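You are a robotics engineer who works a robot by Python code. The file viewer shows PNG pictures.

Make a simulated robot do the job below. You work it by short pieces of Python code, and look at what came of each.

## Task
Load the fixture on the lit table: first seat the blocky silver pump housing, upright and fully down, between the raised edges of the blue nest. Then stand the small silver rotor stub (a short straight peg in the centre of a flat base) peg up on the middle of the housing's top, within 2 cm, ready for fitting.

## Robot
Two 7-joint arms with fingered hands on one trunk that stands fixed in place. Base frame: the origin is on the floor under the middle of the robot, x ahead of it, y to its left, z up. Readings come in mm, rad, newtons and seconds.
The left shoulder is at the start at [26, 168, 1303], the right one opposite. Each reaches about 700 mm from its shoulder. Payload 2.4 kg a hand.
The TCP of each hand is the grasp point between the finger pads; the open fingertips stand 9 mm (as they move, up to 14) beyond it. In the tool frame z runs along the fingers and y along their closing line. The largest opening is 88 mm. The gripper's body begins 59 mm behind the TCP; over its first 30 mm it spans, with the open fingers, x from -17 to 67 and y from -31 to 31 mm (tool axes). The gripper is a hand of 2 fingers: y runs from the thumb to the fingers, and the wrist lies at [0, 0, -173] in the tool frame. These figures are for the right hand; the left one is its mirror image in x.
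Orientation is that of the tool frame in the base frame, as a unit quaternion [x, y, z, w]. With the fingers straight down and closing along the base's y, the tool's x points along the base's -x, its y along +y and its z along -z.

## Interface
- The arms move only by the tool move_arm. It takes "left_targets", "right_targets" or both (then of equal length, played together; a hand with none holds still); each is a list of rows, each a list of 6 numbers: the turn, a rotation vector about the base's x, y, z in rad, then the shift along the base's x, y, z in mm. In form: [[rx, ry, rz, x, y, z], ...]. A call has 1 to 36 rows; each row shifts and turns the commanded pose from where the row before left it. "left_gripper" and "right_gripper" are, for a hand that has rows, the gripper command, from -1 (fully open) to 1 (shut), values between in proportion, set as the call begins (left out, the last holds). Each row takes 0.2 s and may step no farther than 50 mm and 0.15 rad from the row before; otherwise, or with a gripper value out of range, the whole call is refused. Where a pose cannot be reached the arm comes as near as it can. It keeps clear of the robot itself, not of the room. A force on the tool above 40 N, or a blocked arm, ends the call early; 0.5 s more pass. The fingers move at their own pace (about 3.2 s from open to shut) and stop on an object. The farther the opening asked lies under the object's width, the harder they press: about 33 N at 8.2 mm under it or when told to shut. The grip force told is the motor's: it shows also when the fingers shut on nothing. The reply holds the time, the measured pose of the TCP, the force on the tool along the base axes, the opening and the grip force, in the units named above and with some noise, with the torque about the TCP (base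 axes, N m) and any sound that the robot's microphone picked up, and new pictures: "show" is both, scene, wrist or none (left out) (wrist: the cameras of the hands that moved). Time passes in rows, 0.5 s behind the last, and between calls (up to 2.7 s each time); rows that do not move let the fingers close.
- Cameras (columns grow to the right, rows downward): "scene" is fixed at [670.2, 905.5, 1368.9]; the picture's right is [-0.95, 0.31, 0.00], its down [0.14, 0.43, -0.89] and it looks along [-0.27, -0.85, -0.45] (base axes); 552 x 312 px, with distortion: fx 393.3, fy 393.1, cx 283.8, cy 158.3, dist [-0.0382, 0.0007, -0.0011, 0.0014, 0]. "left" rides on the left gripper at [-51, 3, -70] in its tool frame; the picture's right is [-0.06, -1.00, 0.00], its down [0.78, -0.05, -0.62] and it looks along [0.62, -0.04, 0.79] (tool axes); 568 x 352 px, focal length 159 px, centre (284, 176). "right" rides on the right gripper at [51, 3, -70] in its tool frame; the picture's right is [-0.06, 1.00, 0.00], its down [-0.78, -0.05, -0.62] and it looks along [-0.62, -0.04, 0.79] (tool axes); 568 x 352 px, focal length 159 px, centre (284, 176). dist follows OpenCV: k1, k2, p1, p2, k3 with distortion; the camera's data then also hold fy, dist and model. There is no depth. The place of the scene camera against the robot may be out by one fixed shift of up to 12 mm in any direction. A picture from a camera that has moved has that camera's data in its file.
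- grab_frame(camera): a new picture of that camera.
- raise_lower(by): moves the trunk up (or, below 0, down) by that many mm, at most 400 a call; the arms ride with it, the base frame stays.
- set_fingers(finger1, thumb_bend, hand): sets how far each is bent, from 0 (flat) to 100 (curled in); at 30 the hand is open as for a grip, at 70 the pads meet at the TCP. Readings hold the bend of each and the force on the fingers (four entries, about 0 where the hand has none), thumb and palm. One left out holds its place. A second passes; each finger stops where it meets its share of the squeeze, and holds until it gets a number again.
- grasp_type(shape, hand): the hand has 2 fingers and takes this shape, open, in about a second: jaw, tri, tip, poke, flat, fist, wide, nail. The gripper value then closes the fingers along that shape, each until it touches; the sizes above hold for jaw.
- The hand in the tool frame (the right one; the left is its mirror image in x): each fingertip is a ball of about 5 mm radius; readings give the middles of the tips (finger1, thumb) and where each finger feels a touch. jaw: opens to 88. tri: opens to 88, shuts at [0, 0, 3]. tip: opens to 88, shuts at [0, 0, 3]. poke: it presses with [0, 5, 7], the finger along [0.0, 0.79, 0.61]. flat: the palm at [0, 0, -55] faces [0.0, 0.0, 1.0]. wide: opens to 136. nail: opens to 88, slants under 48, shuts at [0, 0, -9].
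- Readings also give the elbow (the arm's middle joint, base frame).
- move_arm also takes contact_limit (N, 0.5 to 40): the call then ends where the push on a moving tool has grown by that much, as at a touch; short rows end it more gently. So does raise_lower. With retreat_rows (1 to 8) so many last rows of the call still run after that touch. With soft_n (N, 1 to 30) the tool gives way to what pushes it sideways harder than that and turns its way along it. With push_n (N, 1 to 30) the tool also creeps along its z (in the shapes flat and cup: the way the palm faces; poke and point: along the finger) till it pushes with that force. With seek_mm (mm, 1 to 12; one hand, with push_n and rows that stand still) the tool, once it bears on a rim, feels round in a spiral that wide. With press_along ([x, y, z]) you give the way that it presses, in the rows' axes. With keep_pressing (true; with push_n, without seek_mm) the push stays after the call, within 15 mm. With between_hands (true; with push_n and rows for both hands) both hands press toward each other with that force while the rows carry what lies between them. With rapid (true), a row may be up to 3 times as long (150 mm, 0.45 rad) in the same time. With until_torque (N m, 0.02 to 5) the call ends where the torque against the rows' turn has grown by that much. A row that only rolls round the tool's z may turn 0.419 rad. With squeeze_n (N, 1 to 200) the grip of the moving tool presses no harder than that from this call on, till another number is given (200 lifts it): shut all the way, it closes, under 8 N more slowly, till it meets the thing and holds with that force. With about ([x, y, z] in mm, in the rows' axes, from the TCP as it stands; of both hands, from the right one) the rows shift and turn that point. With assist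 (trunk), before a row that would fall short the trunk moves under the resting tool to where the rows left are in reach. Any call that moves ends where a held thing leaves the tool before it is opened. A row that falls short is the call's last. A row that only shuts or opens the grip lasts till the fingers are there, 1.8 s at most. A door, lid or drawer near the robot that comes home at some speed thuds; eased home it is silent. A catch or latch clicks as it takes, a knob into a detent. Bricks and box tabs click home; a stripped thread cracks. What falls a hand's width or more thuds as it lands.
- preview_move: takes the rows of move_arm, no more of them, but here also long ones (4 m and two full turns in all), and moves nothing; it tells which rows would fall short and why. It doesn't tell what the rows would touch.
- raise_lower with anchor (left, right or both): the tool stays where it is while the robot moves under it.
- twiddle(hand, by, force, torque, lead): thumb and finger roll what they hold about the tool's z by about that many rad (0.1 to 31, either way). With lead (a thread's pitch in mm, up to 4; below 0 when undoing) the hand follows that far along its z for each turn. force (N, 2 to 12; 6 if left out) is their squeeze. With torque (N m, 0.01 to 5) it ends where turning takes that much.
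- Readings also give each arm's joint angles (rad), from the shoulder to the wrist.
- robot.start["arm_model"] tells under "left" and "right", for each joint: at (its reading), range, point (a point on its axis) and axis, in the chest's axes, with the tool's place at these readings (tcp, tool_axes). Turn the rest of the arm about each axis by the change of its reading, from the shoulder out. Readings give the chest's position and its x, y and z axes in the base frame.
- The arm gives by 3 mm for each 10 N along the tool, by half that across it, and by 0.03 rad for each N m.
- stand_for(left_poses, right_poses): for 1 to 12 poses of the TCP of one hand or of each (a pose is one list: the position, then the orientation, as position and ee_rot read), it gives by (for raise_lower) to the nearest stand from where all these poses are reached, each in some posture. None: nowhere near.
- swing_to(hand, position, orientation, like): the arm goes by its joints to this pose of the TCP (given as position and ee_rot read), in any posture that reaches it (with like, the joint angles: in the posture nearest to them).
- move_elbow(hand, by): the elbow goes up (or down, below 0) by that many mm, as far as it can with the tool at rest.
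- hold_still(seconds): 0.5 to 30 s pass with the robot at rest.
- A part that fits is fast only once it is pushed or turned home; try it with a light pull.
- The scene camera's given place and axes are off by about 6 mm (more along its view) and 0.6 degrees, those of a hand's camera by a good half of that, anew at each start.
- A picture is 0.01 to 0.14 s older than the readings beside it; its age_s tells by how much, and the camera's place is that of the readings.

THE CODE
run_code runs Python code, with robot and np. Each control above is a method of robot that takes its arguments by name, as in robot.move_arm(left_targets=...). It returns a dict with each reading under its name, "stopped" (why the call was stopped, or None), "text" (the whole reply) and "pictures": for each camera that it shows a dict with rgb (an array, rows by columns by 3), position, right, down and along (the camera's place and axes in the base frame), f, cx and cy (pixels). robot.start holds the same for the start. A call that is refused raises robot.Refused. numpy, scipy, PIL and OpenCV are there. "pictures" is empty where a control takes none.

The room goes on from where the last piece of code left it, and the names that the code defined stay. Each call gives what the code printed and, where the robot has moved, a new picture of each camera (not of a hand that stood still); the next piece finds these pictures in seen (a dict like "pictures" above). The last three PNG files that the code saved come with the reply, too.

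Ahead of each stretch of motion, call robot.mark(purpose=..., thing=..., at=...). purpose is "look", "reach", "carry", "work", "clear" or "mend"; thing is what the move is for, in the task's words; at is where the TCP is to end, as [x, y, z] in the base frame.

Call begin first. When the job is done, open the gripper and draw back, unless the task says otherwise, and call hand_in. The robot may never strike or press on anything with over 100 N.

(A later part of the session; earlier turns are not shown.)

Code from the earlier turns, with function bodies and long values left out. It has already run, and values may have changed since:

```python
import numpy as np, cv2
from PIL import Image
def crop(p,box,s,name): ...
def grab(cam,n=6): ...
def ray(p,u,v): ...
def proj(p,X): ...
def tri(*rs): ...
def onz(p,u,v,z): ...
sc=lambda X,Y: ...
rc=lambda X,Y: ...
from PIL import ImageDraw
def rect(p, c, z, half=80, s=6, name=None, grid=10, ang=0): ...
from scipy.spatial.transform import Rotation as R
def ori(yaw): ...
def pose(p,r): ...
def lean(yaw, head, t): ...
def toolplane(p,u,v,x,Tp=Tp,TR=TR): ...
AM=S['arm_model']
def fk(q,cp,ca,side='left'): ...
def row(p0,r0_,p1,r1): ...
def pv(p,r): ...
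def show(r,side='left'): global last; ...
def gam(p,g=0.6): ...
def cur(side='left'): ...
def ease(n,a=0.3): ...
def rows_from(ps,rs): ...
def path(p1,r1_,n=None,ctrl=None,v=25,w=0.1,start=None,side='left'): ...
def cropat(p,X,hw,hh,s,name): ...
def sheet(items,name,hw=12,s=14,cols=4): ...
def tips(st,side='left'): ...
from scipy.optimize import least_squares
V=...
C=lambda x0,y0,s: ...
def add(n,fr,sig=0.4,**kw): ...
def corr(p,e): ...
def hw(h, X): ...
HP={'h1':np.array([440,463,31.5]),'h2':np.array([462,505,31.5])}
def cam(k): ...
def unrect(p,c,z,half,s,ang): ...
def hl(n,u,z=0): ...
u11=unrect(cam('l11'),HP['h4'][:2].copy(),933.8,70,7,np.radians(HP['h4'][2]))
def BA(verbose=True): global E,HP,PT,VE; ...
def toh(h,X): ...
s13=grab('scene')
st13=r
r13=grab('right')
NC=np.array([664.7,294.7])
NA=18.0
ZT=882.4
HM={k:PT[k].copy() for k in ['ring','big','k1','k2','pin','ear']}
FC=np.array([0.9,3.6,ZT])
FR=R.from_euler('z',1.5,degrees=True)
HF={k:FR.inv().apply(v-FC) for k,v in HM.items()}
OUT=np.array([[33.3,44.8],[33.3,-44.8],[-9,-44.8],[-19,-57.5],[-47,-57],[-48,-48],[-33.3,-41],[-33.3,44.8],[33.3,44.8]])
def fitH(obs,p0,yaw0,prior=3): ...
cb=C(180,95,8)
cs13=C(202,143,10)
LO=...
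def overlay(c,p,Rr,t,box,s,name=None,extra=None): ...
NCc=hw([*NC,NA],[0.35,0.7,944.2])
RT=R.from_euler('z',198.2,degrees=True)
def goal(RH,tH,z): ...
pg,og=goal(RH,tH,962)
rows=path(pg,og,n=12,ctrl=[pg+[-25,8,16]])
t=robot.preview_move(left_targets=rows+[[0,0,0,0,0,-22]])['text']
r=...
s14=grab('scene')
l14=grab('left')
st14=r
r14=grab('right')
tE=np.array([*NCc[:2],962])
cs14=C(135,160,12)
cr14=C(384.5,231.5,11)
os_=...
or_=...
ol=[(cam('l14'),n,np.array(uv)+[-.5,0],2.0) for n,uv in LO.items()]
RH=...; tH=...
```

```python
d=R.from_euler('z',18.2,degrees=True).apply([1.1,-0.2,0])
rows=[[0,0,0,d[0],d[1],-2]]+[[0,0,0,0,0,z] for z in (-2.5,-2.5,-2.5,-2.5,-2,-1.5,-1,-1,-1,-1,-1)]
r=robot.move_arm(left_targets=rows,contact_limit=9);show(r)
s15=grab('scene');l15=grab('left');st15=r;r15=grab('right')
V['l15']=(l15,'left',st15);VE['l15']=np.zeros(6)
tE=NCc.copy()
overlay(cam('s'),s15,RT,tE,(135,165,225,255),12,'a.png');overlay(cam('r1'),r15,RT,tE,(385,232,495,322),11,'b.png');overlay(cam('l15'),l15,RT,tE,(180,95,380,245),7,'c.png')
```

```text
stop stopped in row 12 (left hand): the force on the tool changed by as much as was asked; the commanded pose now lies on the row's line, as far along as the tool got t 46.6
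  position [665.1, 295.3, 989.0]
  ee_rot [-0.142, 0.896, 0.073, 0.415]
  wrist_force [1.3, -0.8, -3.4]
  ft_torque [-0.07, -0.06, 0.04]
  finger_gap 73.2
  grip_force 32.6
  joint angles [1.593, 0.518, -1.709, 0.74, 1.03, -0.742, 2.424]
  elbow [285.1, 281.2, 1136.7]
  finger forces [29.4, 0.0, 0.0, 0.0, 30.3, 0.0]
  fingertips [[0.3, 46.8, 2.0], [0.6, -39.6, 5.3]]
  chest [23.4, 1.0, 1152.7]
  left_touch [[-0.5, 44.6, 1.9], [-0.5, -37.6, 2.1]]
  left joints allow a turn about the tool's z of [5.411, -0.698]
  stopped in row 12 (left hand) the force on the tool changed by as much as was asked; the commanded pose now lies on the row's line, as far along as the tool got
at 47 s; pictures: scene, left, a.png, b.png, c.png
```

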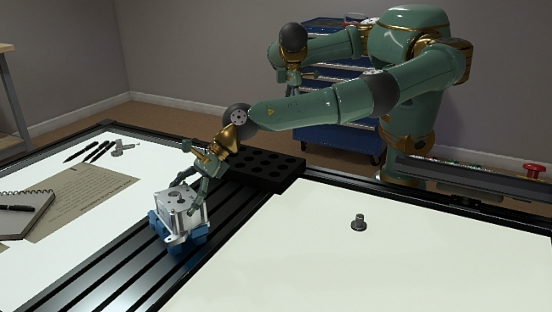

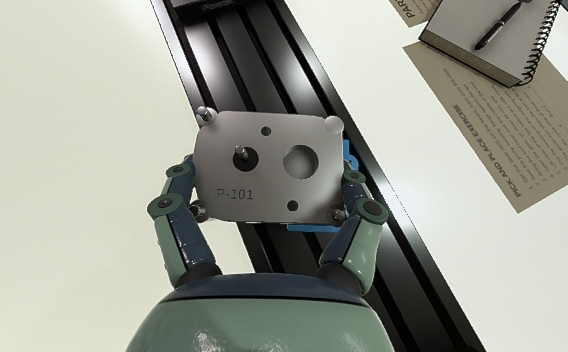

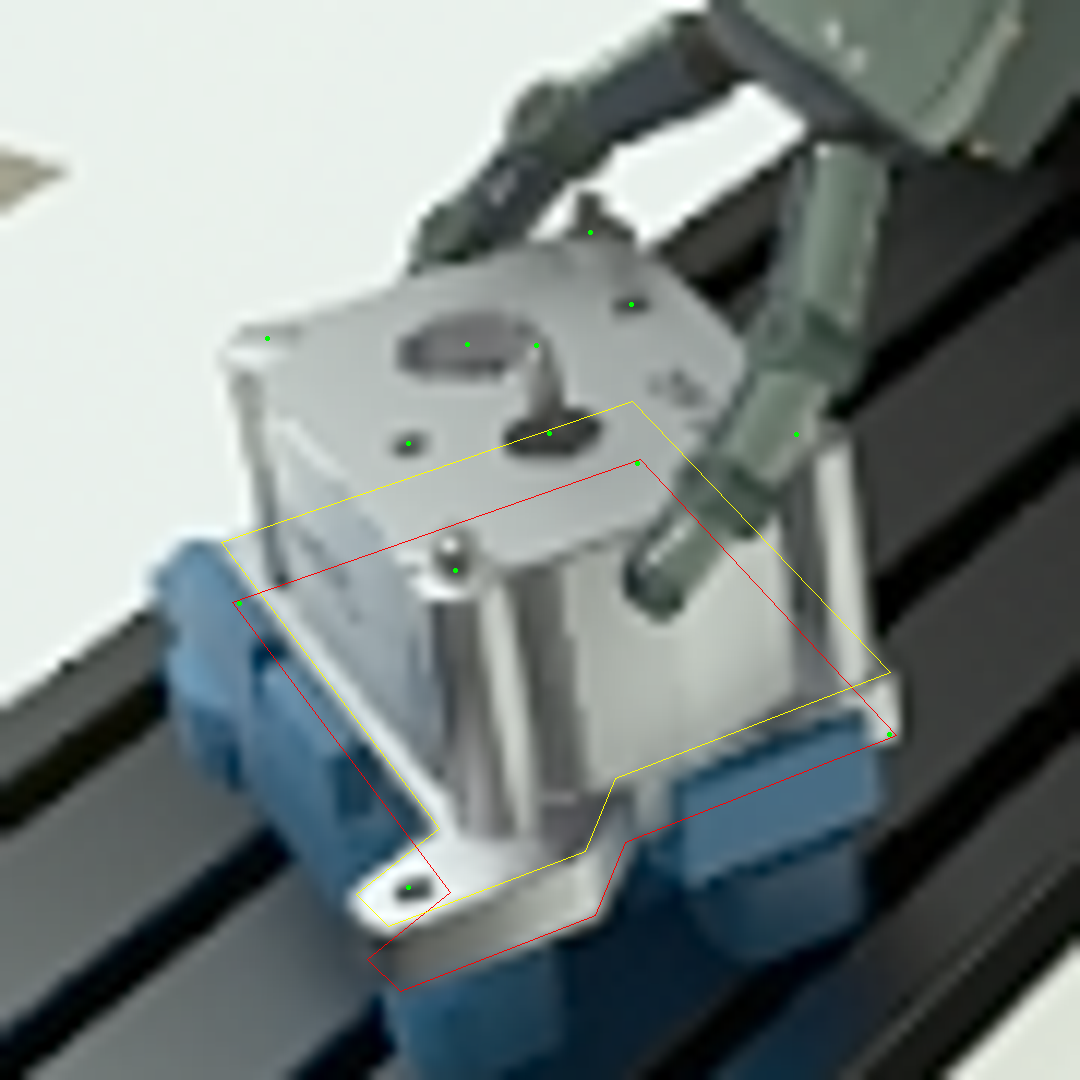

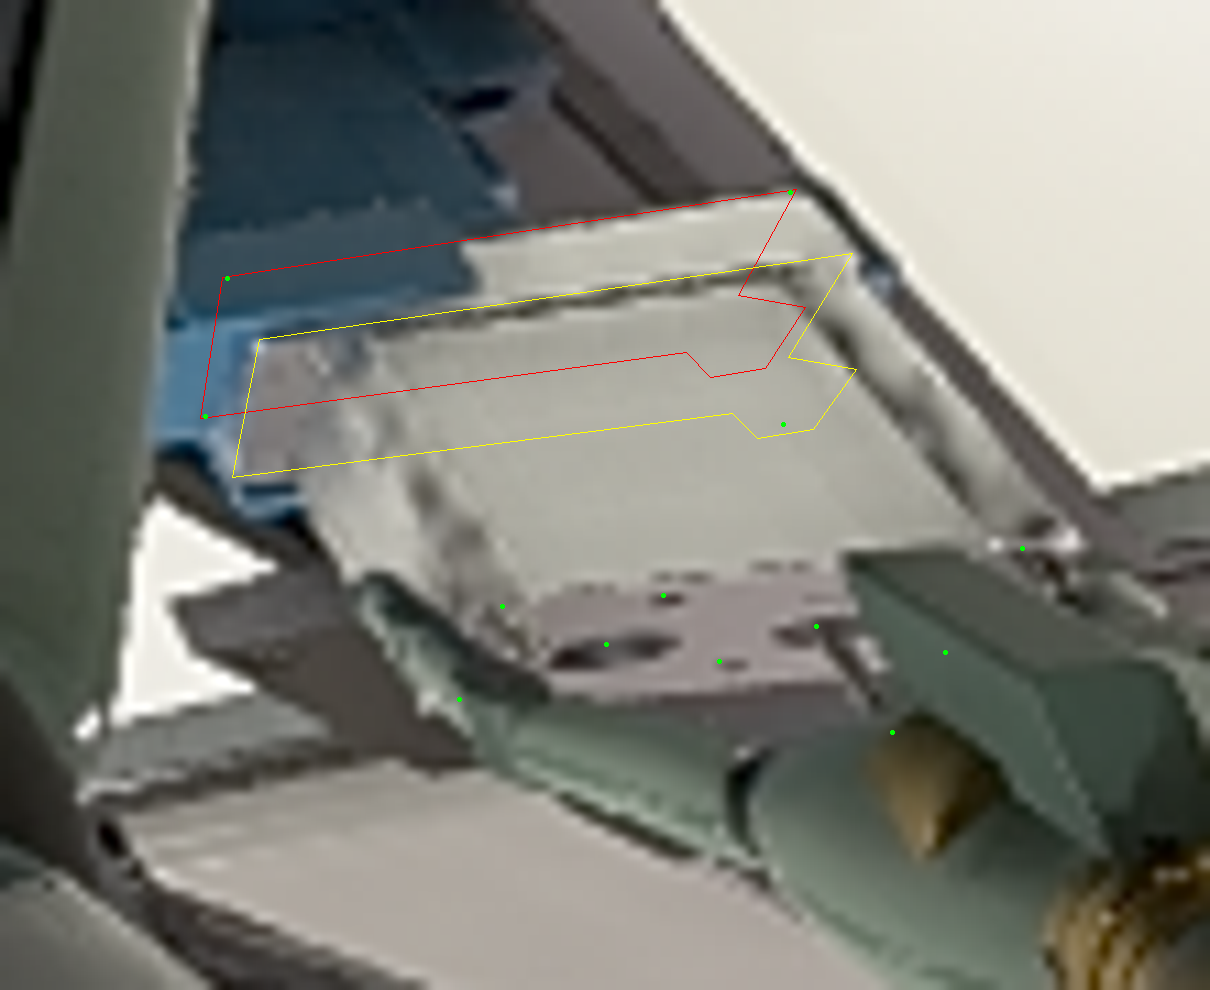

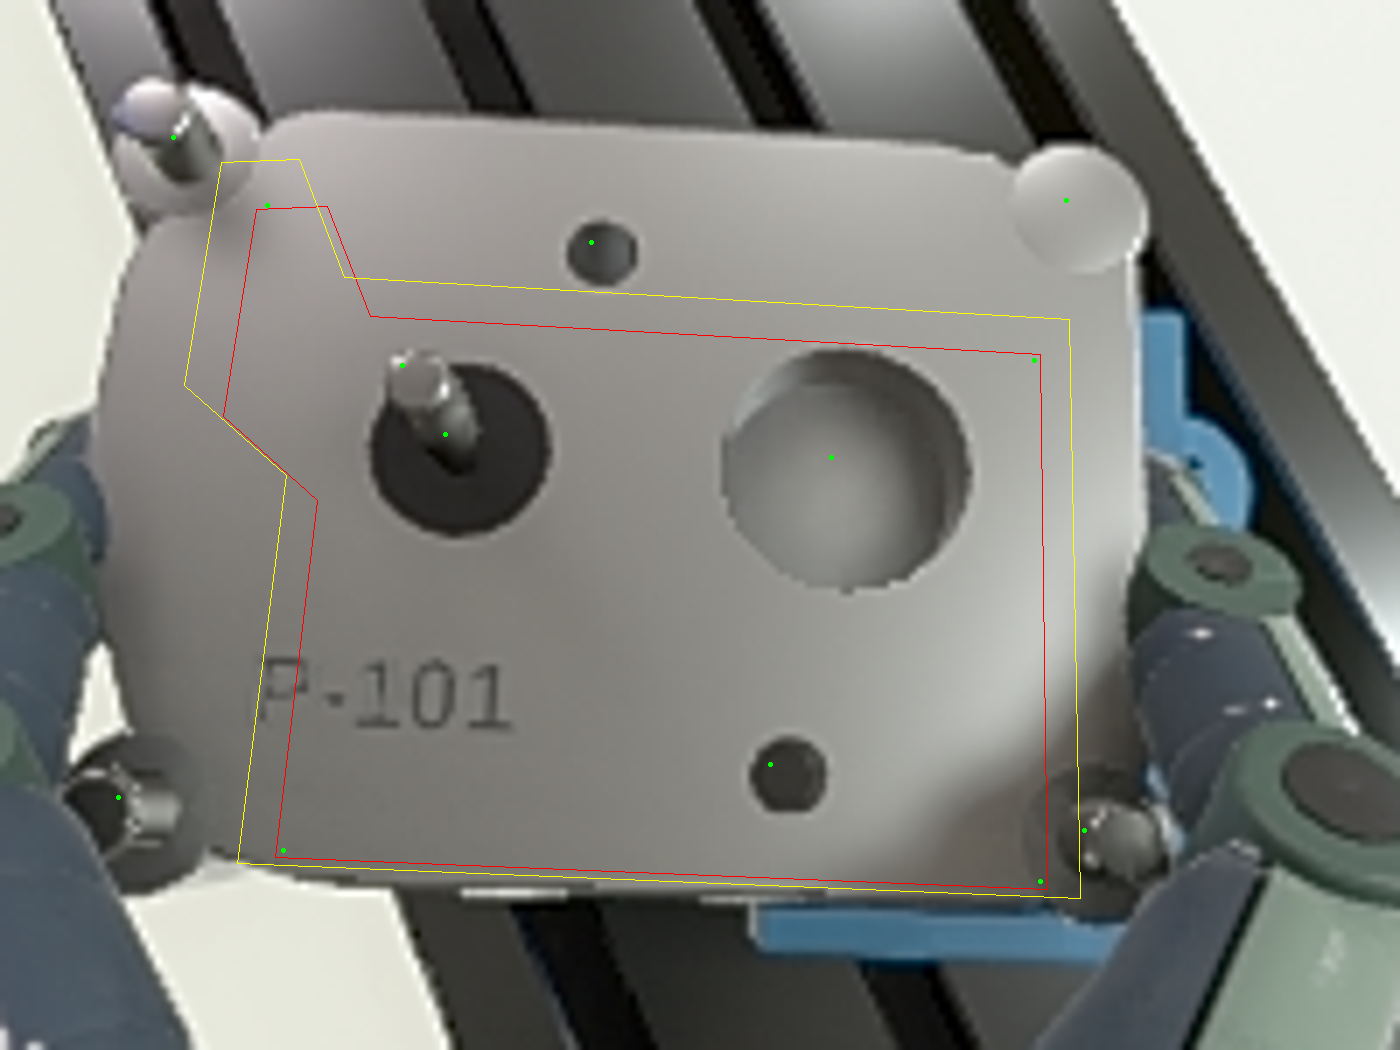

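```python
p,o=cur();back=p+R.from_euler('z',18,degrees=True).apply([-50,0,45])
robot.mark(purpose='clear',thing='pump housing',at=back.tolist())
r=robot.move_arm(left_targets=[[0]*6],left_gripper=-0.45);last=r;print(r['left_finger_gap'],r['left_finger forces'])
if r['left_finger_gap']>88:
    r=robot.move_arm(left_targets=path(back,cur()[1],n=6,ctrl=[p+[-6,-2,28]]));show(r)
s16=grab('scene');l16=grab('left');st16=r;r16=grab('right')
V['l16']=(l16,'left',st16);VE['l16']=np.zeros(6)
overlay(cam('s'),s16,RT,tE,(135,165,225,255),12,'a.png')
uv=proj(l16,tE+[0,0,40])[0].astype(int);b16=(uv[0]-80,uv[1]-55,uv[0]+80,uv[1]+65);print(b16);overlay(cam('l16'),l16,RT,tE,b16,8,'b.png')
cp,ca=np.array(r['chest position']),r['chest axes'];q0=np.array(r['left_joint angles'])
rng=np.array(AM['left']['range'])
def ik(P,O,ez,q0):
    def res(q):
        t,Rm,pts=fk(q,cp,ca);return np.r_[t-P,200*(R.from_matrix(Rm)*O.inv()).as_rotvec(),0.3*(pts[3][2]-ez)]
    return least_squares(res,q0,bounds=(rng[:,0],rng[:,1])).x
PA,PB=np.array([247,324,1026.]),np.array([30,541,1026.])
def clear(q):
    pts=fk(q,cp,ca)[2];T=np.linspace(0,1,30)[:,None];e=PA+T*(PB-PA)
    return [round(float(np.linalg.norm((a+T*(b-a))[:,None]-e[None],axis=2).min())) for a,b in [(pts[1],pts[3]),(pts[3],pts[5])]]
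PEG=np.array([*PT['stubT'][:2],902.]);O5=lean(-90,-90,49);pre=PEG+[0,25,50]
q1=ik(pre,O5,1200,[1.5,1.3,-1.8,1.2,2.2,-1.2,0.2]);print(np.round(q1,2).tolist())
for s in np.linspace(0,1,7):
    q=q0+s*(q1-q0);t,Rm,pts=fk(q,cp,ca);print(t,Rm[:,2]*100,pts[3],pts[5],clear(q))
for ez in (1180,1150,1120): q=ik(PEG,O5,ez,q1);print(np.round(q,2).tolist(),clear(q))
```

```text
99.2 [0.0, 0.0, 0.0, 0.1, 0.0, 0.0]
stop None t 51.2
  position [619.1, 280.7, 1031.3]
  ee_rot [-0.141, 0.896, 0.073, 0.415]
  wrist_force [0.0, 0.2, -0.5]
  ft_torque [-0.03, 0.03, -0.02]
  finger_gap 99.3
  grip_force 0.0
  joint angles [1.7, 0.735, -1.702, 1.225, 0.895, -0.965, 2.637]
  elbow [259.0, 330.4, 1158.6]
  finger forces [0.0, 0.0, 0.0, 0.1, 0.0, 0.1]
  fingertips [[0.2, 55.5, 0.8], [-0.4, -55.3, -0.1]]
  chest [22.7, 1.0, 1152.8]
  left joints allow a turn about the tool's z of [5.76, -0.524]
(np.int64(204), np.int64(76), np.int64(364), np.int64(196))
[2.14, 1.34, -2.57, 1.27, 2.69, -1.42, -0.46]
[ 616.2  279.3 1033.2] [ 72.4  25.1 -64.3] [ 257.7  327.9 1160.9] [ 490.9  236.  1144.5] [135, 135]
[570.6 328.5 999.4] [ 52.5  25.4 -81.2] [ 239.1  349.8 1170.7] [ 479.7  284.6 1139.9] [144, 144]
[516.2 363.6 971.4] [ 31.2  17.2 -93.5] [ 217.7  370.  1177.4] [ 462.3  333.8 1133.2] [150, 148]
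[459.3 382.  951.5] [ 12.    0.1 -99.3] [ 194.1  388.2 1180.7] [ 438.5  381.7 1123.3] [153, 149]
[406.8 384.8 941.3] [ -1.  -23.9 -97.1] [ 168.8  403.9 1180.3] [ 408.7  426.2 1109.3] [153, 145]
[364.3 377.2 941.8] [ -5.4 -50.9 -85.9] [ 142.6  416.9 1175.9] [ 373.8  465.3 1090.5] [150, 134]
[334.1 366.8 952.5] [ -0.4 -75.4 -65.7] [ 116.2  426.9 1167.5] [ 335.   497.2 1066.2] [143, 118]
[1.96, 1.28, -2.57, 1.32, 2.79, -1.25, -0.57] [133, 96]
[1.85, 1.32, -2.41, 1.31, 2.72, -1.26, -0.53] [125, 91]
[1.22, 1.38, -1.58, 1.31, 2.49, -1.35, -0.38] [97, 71]
at 51 s; pictures: scene, left, a.png, b.png
```

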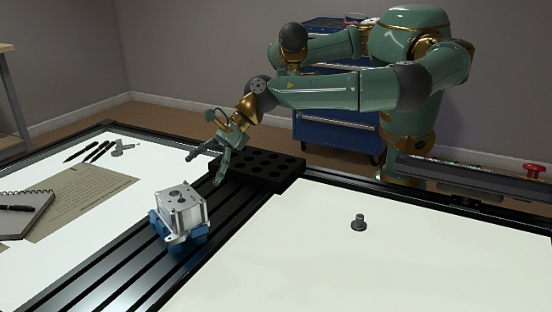

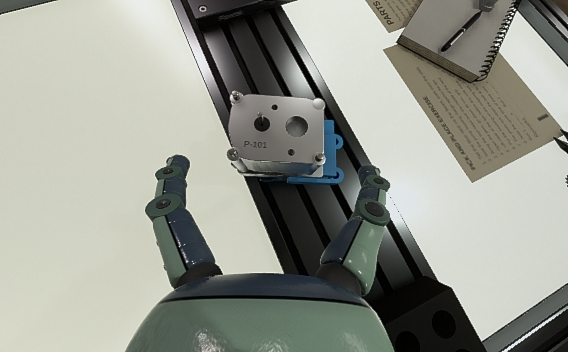

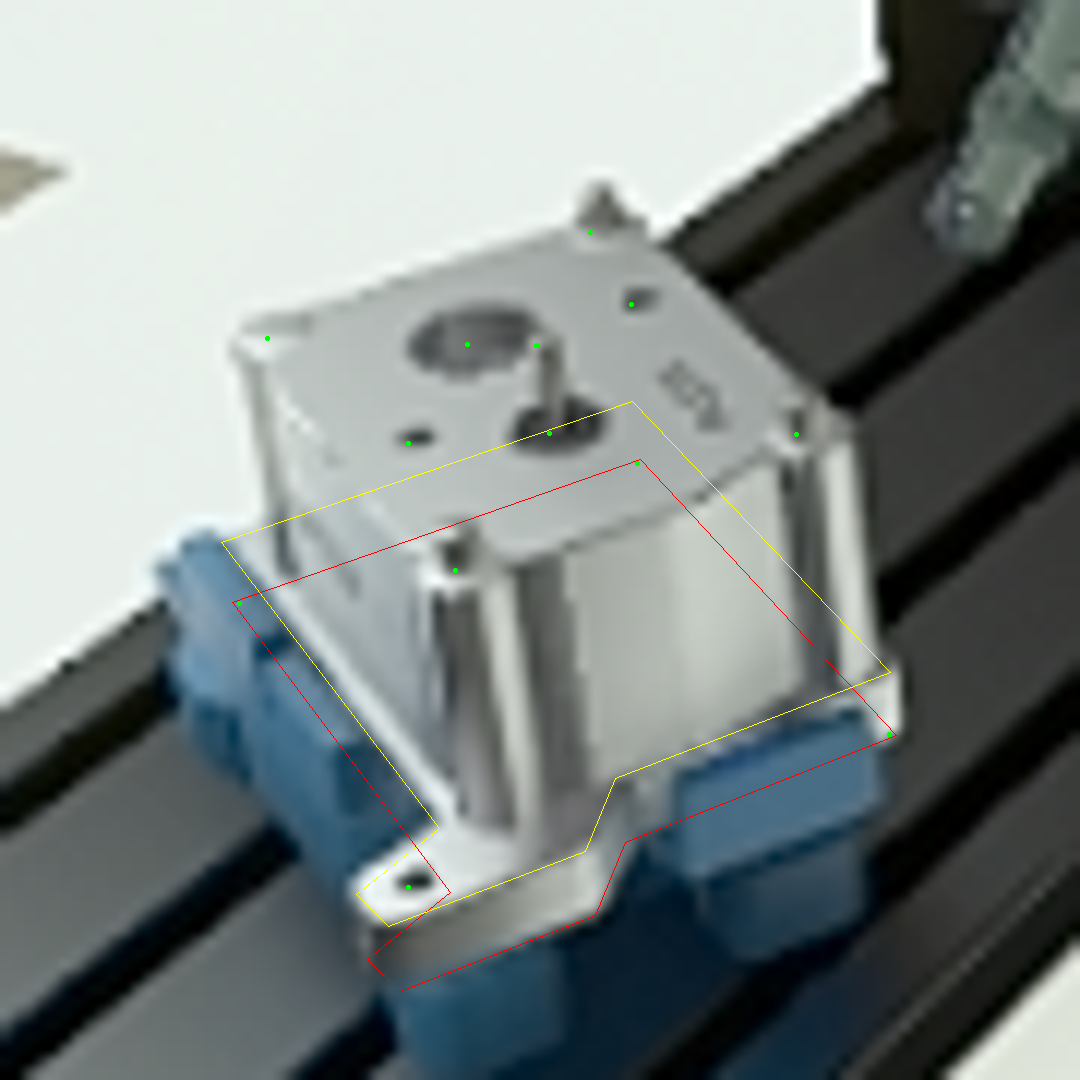

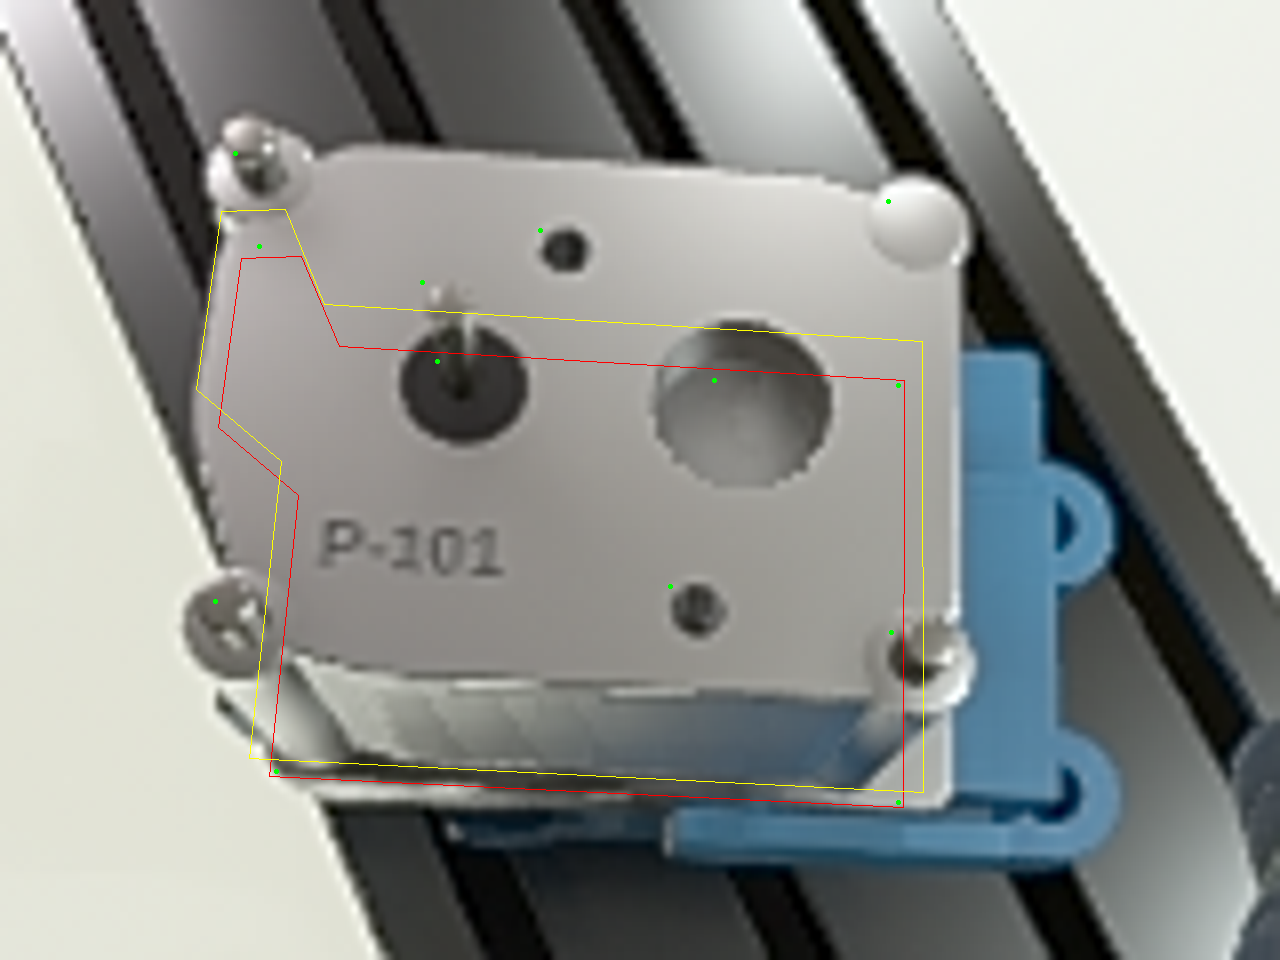

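```python
cs16=C(135,165,12);cl16=C(204,76,8)
os_=[(cam('s'),n,np.array(cs16(*xy)),.3) for n,xy in {'ring':(557,427),'big':(474,340),'k1':(416,438),'k2':(637,298),'ear':(414,882),'pin':(545,338)}.items()]
ol=[(cam('l16'),n,np.array(cl16(*xy)),.4) for n,xy in {'ring':(464,383),'big':(743,403),'k1':(565,250),'k2':(697,609),'A':(259,173),'D':(918,221),'B':(238,623),'C':(920,657),'pin':(449,304)}.items()]
fitH(ol,tE,198);RH,tH=fitH(ol+os_,tE,198)
ims=[np.array(Image.fromarray(gam(p,.7)['rgb']).crop((140,175,220,262)).resize((560,609),Image.BICUBIC)) for p in (s13,s15,s16)]
Image.fromarray(np.hstack(ims)).save('a.png')
ims=[np.array(Image.fromarray(gam(p,.6)['rgb']).crop((395,225,495,305)).resize((800,640),Image.BICUBIC)) for p in (r15,r16)]
Image.fromarray(np.hstack(ims)).save('b.png')
```

```text
rms 0.262054319349421 pos [663.  291.5 945.1] yaw,tilts [-162.1   -0.3    0.3]
rms 0.7789494255034329 pos [663.9 292.  943.5] yaw,tilts [-162.    -0.     0.3]
at 51 s; pictures: a.png, b.png
```

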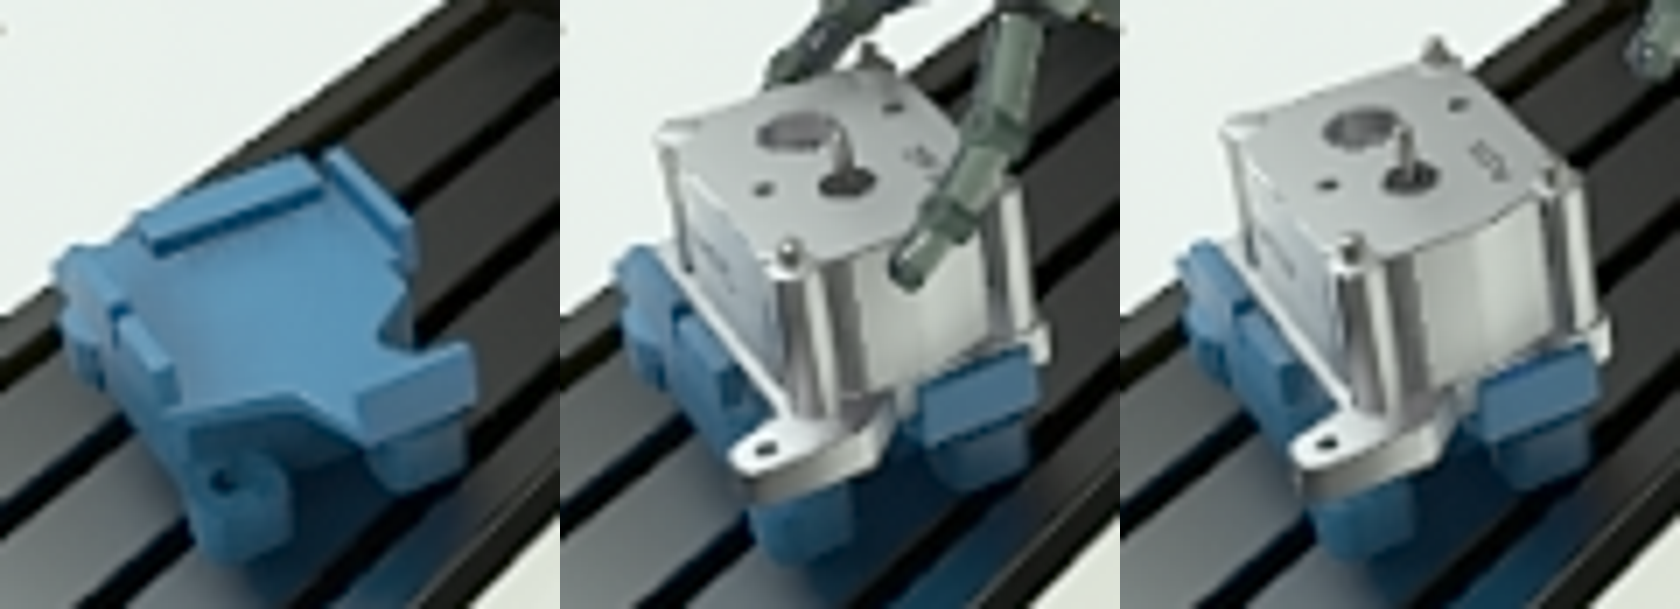

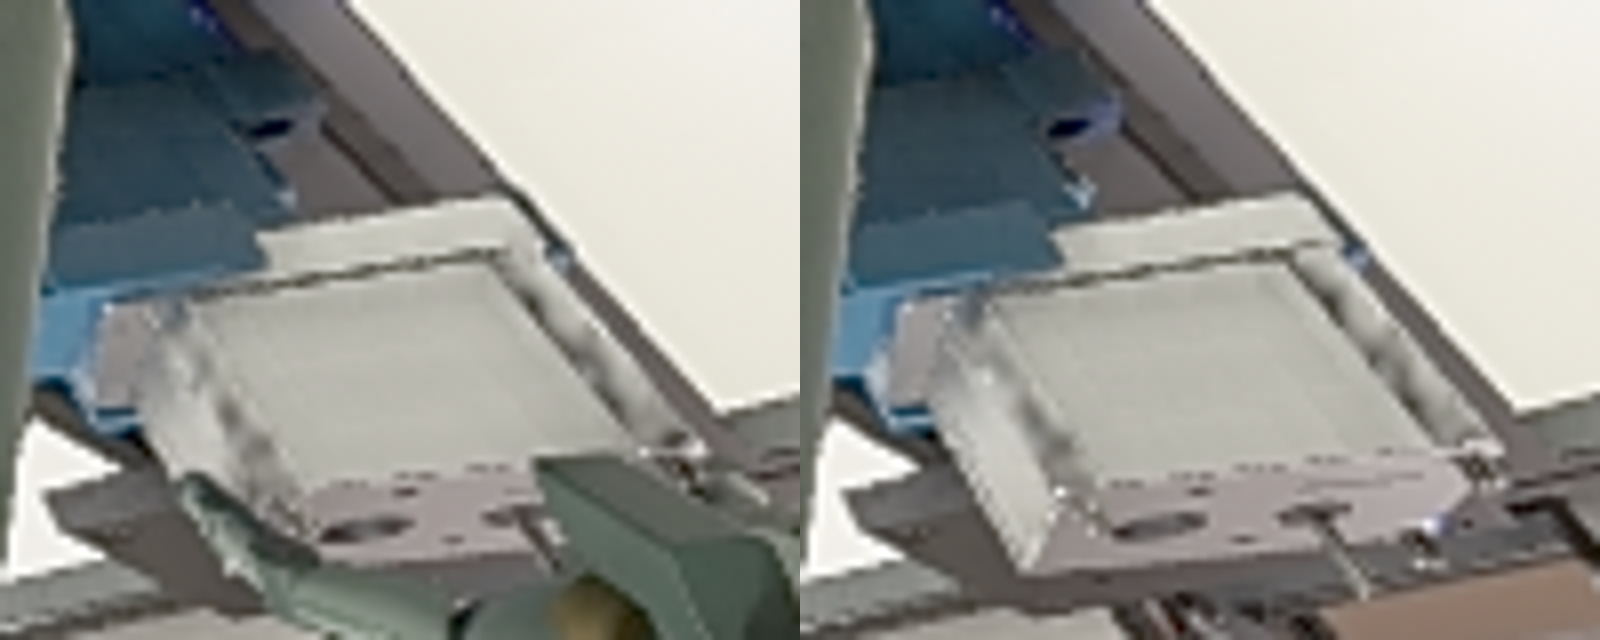

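```python
for h in (-100,-110):
    for ez in (1150,1120,1100,1085): q=ik(PEG,lean(h,h,49),ez,[1.3,1.3,-1.6,1.2,2.4,-1.3,-0.4]);print(h,ez,np.round(q,2).tolist(),clear(q))
hS=-105;O5=lean(hS,hS,49);pre=PEG+R.from_euler('z',hS,degrees=True).apply([-28,0,40])
robot.mark(purpose='reach',thing='rotor stub',at=PEG.tolist())
rows=path(pre,O5,n=24,ctrl=[[400,400,1020]])
t=robot.preview_move(left_targets=rows+[row(pre,O5,PEG,O5)])['text'];print(t)
if t.startswith('every'):
    r=robot.move_arm(left_targets=rows,left_gripper=0.4);show(r);print(clear(r['left_joint angles']))
s17=grab('scene');l17=grab('left');st17=r
V['l17']=(l17,'left',st17);VE['l17']=np.zeros(6)
ims=[rect(gam(cam('l17'),.7),PEG[:2],z,40,9,ang=np.radians(hS)) for z in (887,911.1)]
Image.fromarray(np.hstack(ims)).save('a.png');crop(gam(s17,.7),(300,60,552,280),5,'b.png')
```

```text
-100 1150 [1.81, 1.22, -2.41, 1.21, 2.73, -1.39, -0.65] [124, 98]
-100 1120 [1.36, 1.3, -1.74, 1.21, 2.48, -1.48, -0.51] [95, 77]
-100 1100 [1.02, 1.29, -1.26, 1.21, 2.33, -1.55, -0.43] [77, 61]
-100 1085 [0.8, 1.26, -0.96, 1.21, 2.23, -1.6, -0.38] [64, 48]
-110 1150 [1.78, 1.12, -2.44, 1.11, 2.73, -1.5, -0.79] [124, 103]
-110 1120 [1.44, 1.21, -1.84, 1.11, 2.46, -1.6, -0.64] [94, 81]
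-110 1100 [1.16, 1.21, -1.42, 1.11, 2.3, -1.67, -0.56] [75, 65]
-110 1085 [0.97, 1.19, -1.12, 1.11, 2.19, -1.73, -0.51] [61, 52]
every row is in reach
left fingertips at the last pose, as now bent (base frame): [[387.0, 328.0, 903.0], [280.0, 357.0, 903.0]]
stop None t 56.3
  position [342.4, 369.5, 941.4]
  ee_rot [0.721, 0.554, -0.33, 0.254]
  wrist_force [0.0, 0.2, 0.4]
  ft_torque [-0.01, 0.01, 0.0]
  finger_gap 40.4
  grip_force 0.1
  joint angles [1.457, 1.264, -1.709, 1.065, 2.424, -1.703, -0.541]
  elbow [140.6, 415.5, 1126.9]
  finger forces [0.0, 0.0, 0.0, 0.0, 0.1, 0.1]
  fingertips [[-0.2, 24.9, 3.4], [0.0, -25.8, 2.6]]
  chest [22.0, 2.2, 1151.4]
  left joints allow a turn about the tool's z of [2.443, -3.665]
[103, 95]
at 56 s; pictures: scene, left, a.png, b.png
```

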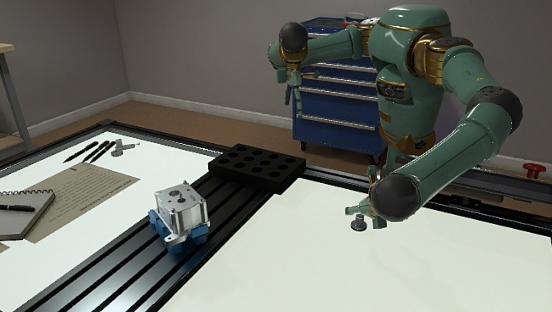

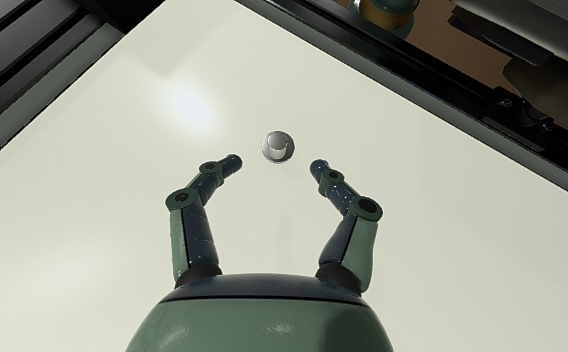

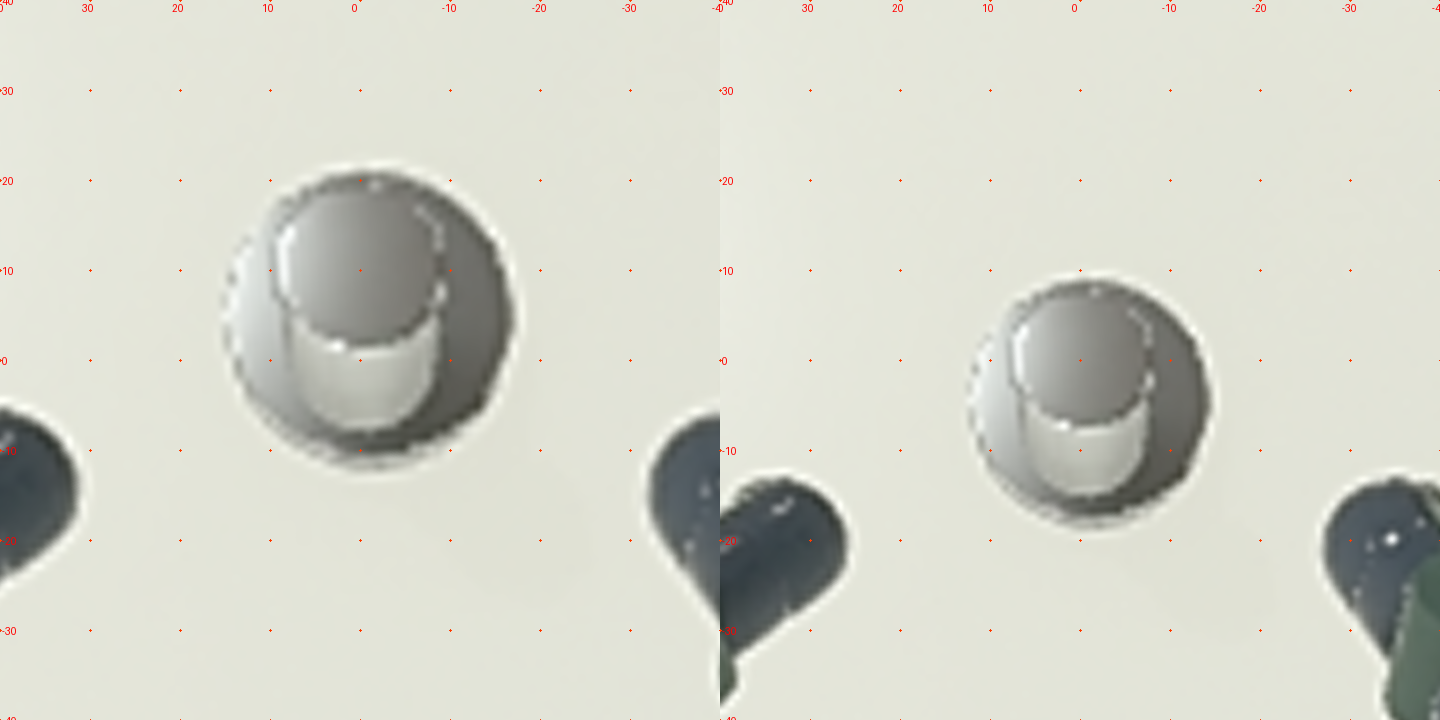

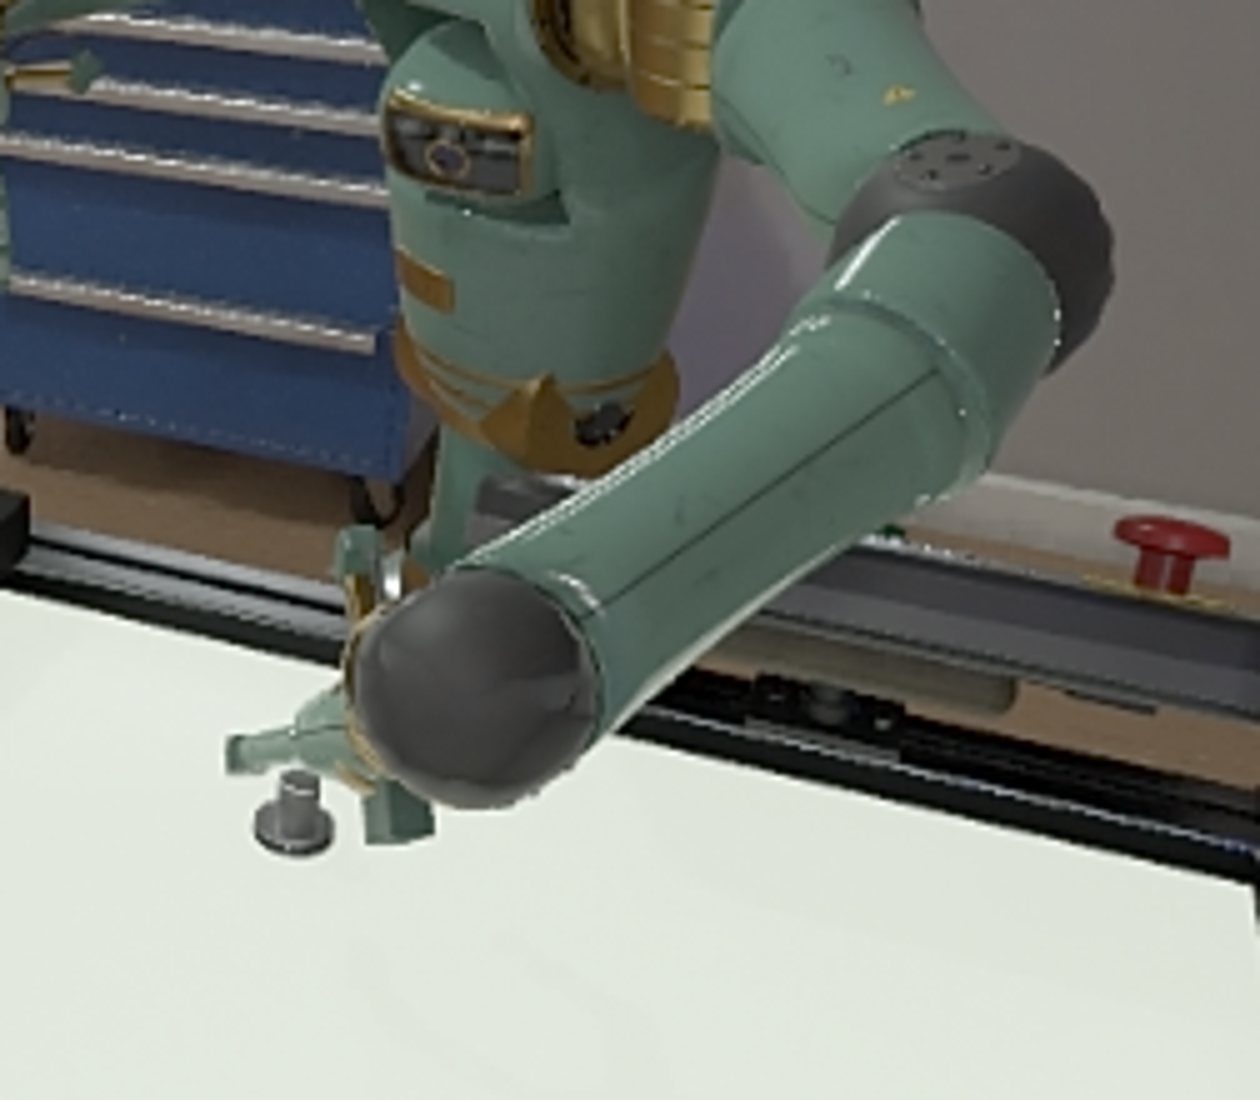

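```python
G3=np.array([*PEG[:2],903.0])+R.from_euler('z',hS,degrees=True).apply([0.3,0,0])-O5.apply([0,0,2.8])
robot.mark(purpose='reach',thing='rotor stub',at=G3.tolist())
def camtcp(p):  # TCP from the hand camera's data
    A=np.array([p['right'],p['down'],p['along']]).T
    return p['position']+A@CT
CT=np.mean([np.array([V[k][0][a] for a in ('right','down','along')])@(np.array(V[k][2]['left_position'])-V[k][0]['position']) for k in V if k[0]=='l'],0)
print([ (camtcp(V[k][0])-V[k][2]['left_position']) for k in V if k[0]=='l'])
r=robot.move_elbow(hand='left',by=28);show(r)
pc=camtcp(grab('left',1));print(pc)
r=robot.move_arm(left_targets=path(G3,O5,n=7,start=(pc,cur()[1])),contact_limit=5);show(r);print(clear(r['left_joint angles']))
s18=grab('scene');l18=grab('left');st18=r
V['l18']=(l18,'left',st18);VE['l18']=np.zeros(6);print(G3,camtcp(l18))
ims=[rect(gam(cam('l18'),.7),PEG[:2],z,40,9,ang=np.radians(hS)) for z in (903,911.1)]
Image.fromarray(np.hstack(ims)).save('a.png')
```

```text
[array([0.1, 0.4, 0.8]), array([ 0.7, -0.2, -1.2]), array([-1.4,  0.4, -1. ]), array([-0. , -0.9, -0.6]), array([-1. ,  2.2, -0.2]), array([-2.1, -0.3, -0.9]), array([ 0.2,  2.6, -1.4]), array([-0.6,  2.3,  1. ]), array([-1.3,  0.5, -0.1]), array([-1.5,  0.3, -0.3]), array([ 0.8,  0.4, -0.2]), array([-2.4,  1.2,  1. ])]
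stop None t 57.4
  position [342.0, 369.5, 942.2]
  ee_rot [0.721, 0.555, -0.329, 0.255]
  wrist_force [-1.0, -0.6, -0.2]
  ft_torque [0.03, -0.01, -0.03]
  finger_gap 40.4
  grip_force 0.0
  joint angles [1.831, 1.206, -2.302, 1.065, 2.649, -1.62, -0.66]
  elbow [156.5, 410.6, 1157.1]
  finger forces [0.1, 0.0, 0.0, 0.0, 0.0, 0.1]
  fingertips [[-0.2, 24.9, 3.4], [0.0, -25.8, 2.6]]
  chest [22.1, 2.1, 1151.2]
[340.9 370.9 942.2]
stop None t 59.9
  position [333.2, 342.4, 904.3]
  ee_rot [0.723, 0.553, -0.329, 0.252]
  wrist_force [0.3, 0.6, 0.1]
  ft_torque [0.0, -0.02, 0.0]
  finger_gap 40.4
  grip_force 0.0
  joint angles [1.564, 1.248, -2.014, 1.182, 2.539, -1.504, -0.602]
  elbow [144.5, 415.9, 1132.3]
  finger forces [0.1, 0.1, 0.0, 0.1, 0.0, 0.0]
  fingertips [[-0.2, 24.9, 3.4], [0.0, -25.8, 2.6]]
  chest [22.6, 2.2, 1153.8]
  left joints allow a turn about the tool's z of [2.443, -3.665]
[106, 88]
[333.6 343.5 904.8] [332.7 343.1 904.8]
at 60 s; pictures: scene, left, a.png
```

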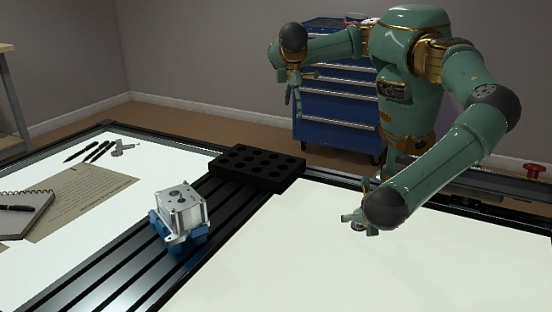

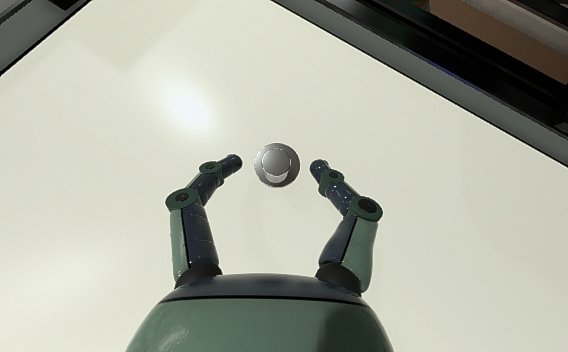

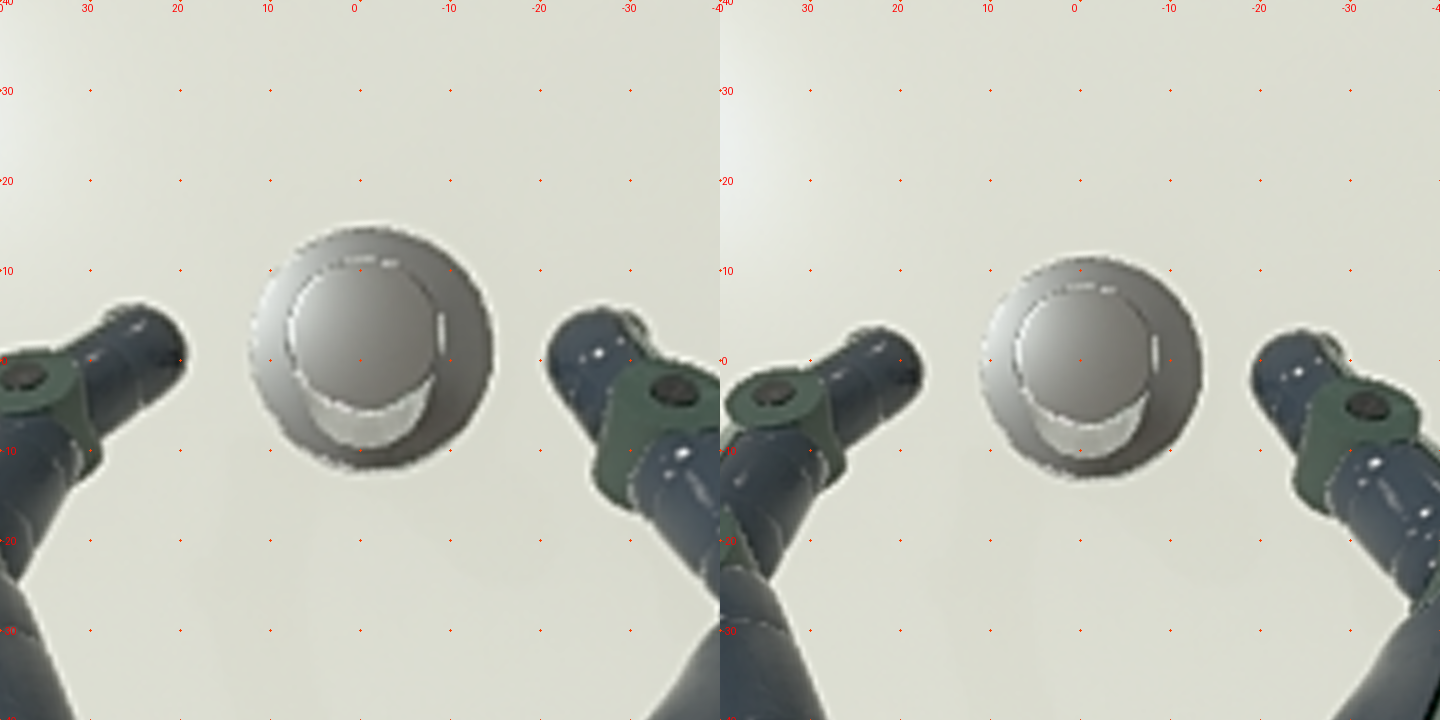

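```python
r=robot.move_arm(left_targets=[[0]*6]*2,left_gripper=1,squeeze_n=12);show(r)
la=grab('left',3)
if r['left_grip_force']>8 and 11<r['left_finger_gap']<18 and r['left_finger forces'][0]>5:
    robot.mark(purpose='carry',thing='rotor stub',at=[662,287,1018])
    r=robot.move_arm(left_targets=[[0,0,0,0,0,z] for z in (3,6,6,3)]);show(r)
l19=grab('left');s19=grab('scene');st19=r
ims=[np.array(Image.fromarray(gam(p,.7)['rgb']).crop((226,125,326,215)).resize((800,720),Image.BICUBIC)) for p in (la,l19)]
Image.fromarray(np.hstack(ims)).save('a.png')
```

```text
stop None t 61.7
  position [333.5, 342.4, 904.4]
  ee_rot [0.723, 0.552, -0.33, 0.251]
  wrist_force [-0.1, -0.2, -0.4]
  ft_torque [-0.02, -0.02, 0.01]
  finger_gap 12.2
  grip_force 12.2
  joint angles [1.566, 1.248, -2.016, 1.182, 2.539, -1.504, -0.6]
  elbow [144.5, 415.9, 1132.3]
  finger forces [10.9, 0.1, 0.0, 0.0, 10.9, 0.0]
  fingertips [[0.5, 11.4, 3.3], [-0.1, -9.3, 3.2]]
  chest [22.6, 2.2, 1153.7]
  left_mean force [-0.15, 0.05, -0.05]
  left_touch [[0.1, 9.2, 2.7], [0.1, -6.6, 2.5]]
  left joints allow a turn about the tool's z of [2.443, -3.665]
stop None t 62.8
  position [334.1, 341.5, 923.8]
  ee_rot [0.723, 0.552, -0.33, 0.251]
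  wrist_force [0.1, 0.3, -0.3]
  ft_torque [0.04, 0.01, -0.02]
  finger_gap 12.2
  grip_force 11.9
  joint angles [1.611, 1.278, -1.993, 1.22, 2.513, -1.536, -0.548]
  elbow [141.3, 419.7, 1138.0]
  finger forces [11.1, 0.0, 0.0, 0.0, 11.1, 0.1]
  fingertips [[0.5, 11.4, 3.3], [-0.1, -9.3, 3.2]]
  chest [22.6, 2.2, 1153.7]
  left_touch [[-0.3, 8.8, 2.7], [0.0, -7.2, 2.7]]
  left joints allow a turn about the tool's z of [2.443, -3.665]
at 63 s; pictures: scene, left, a.png
```

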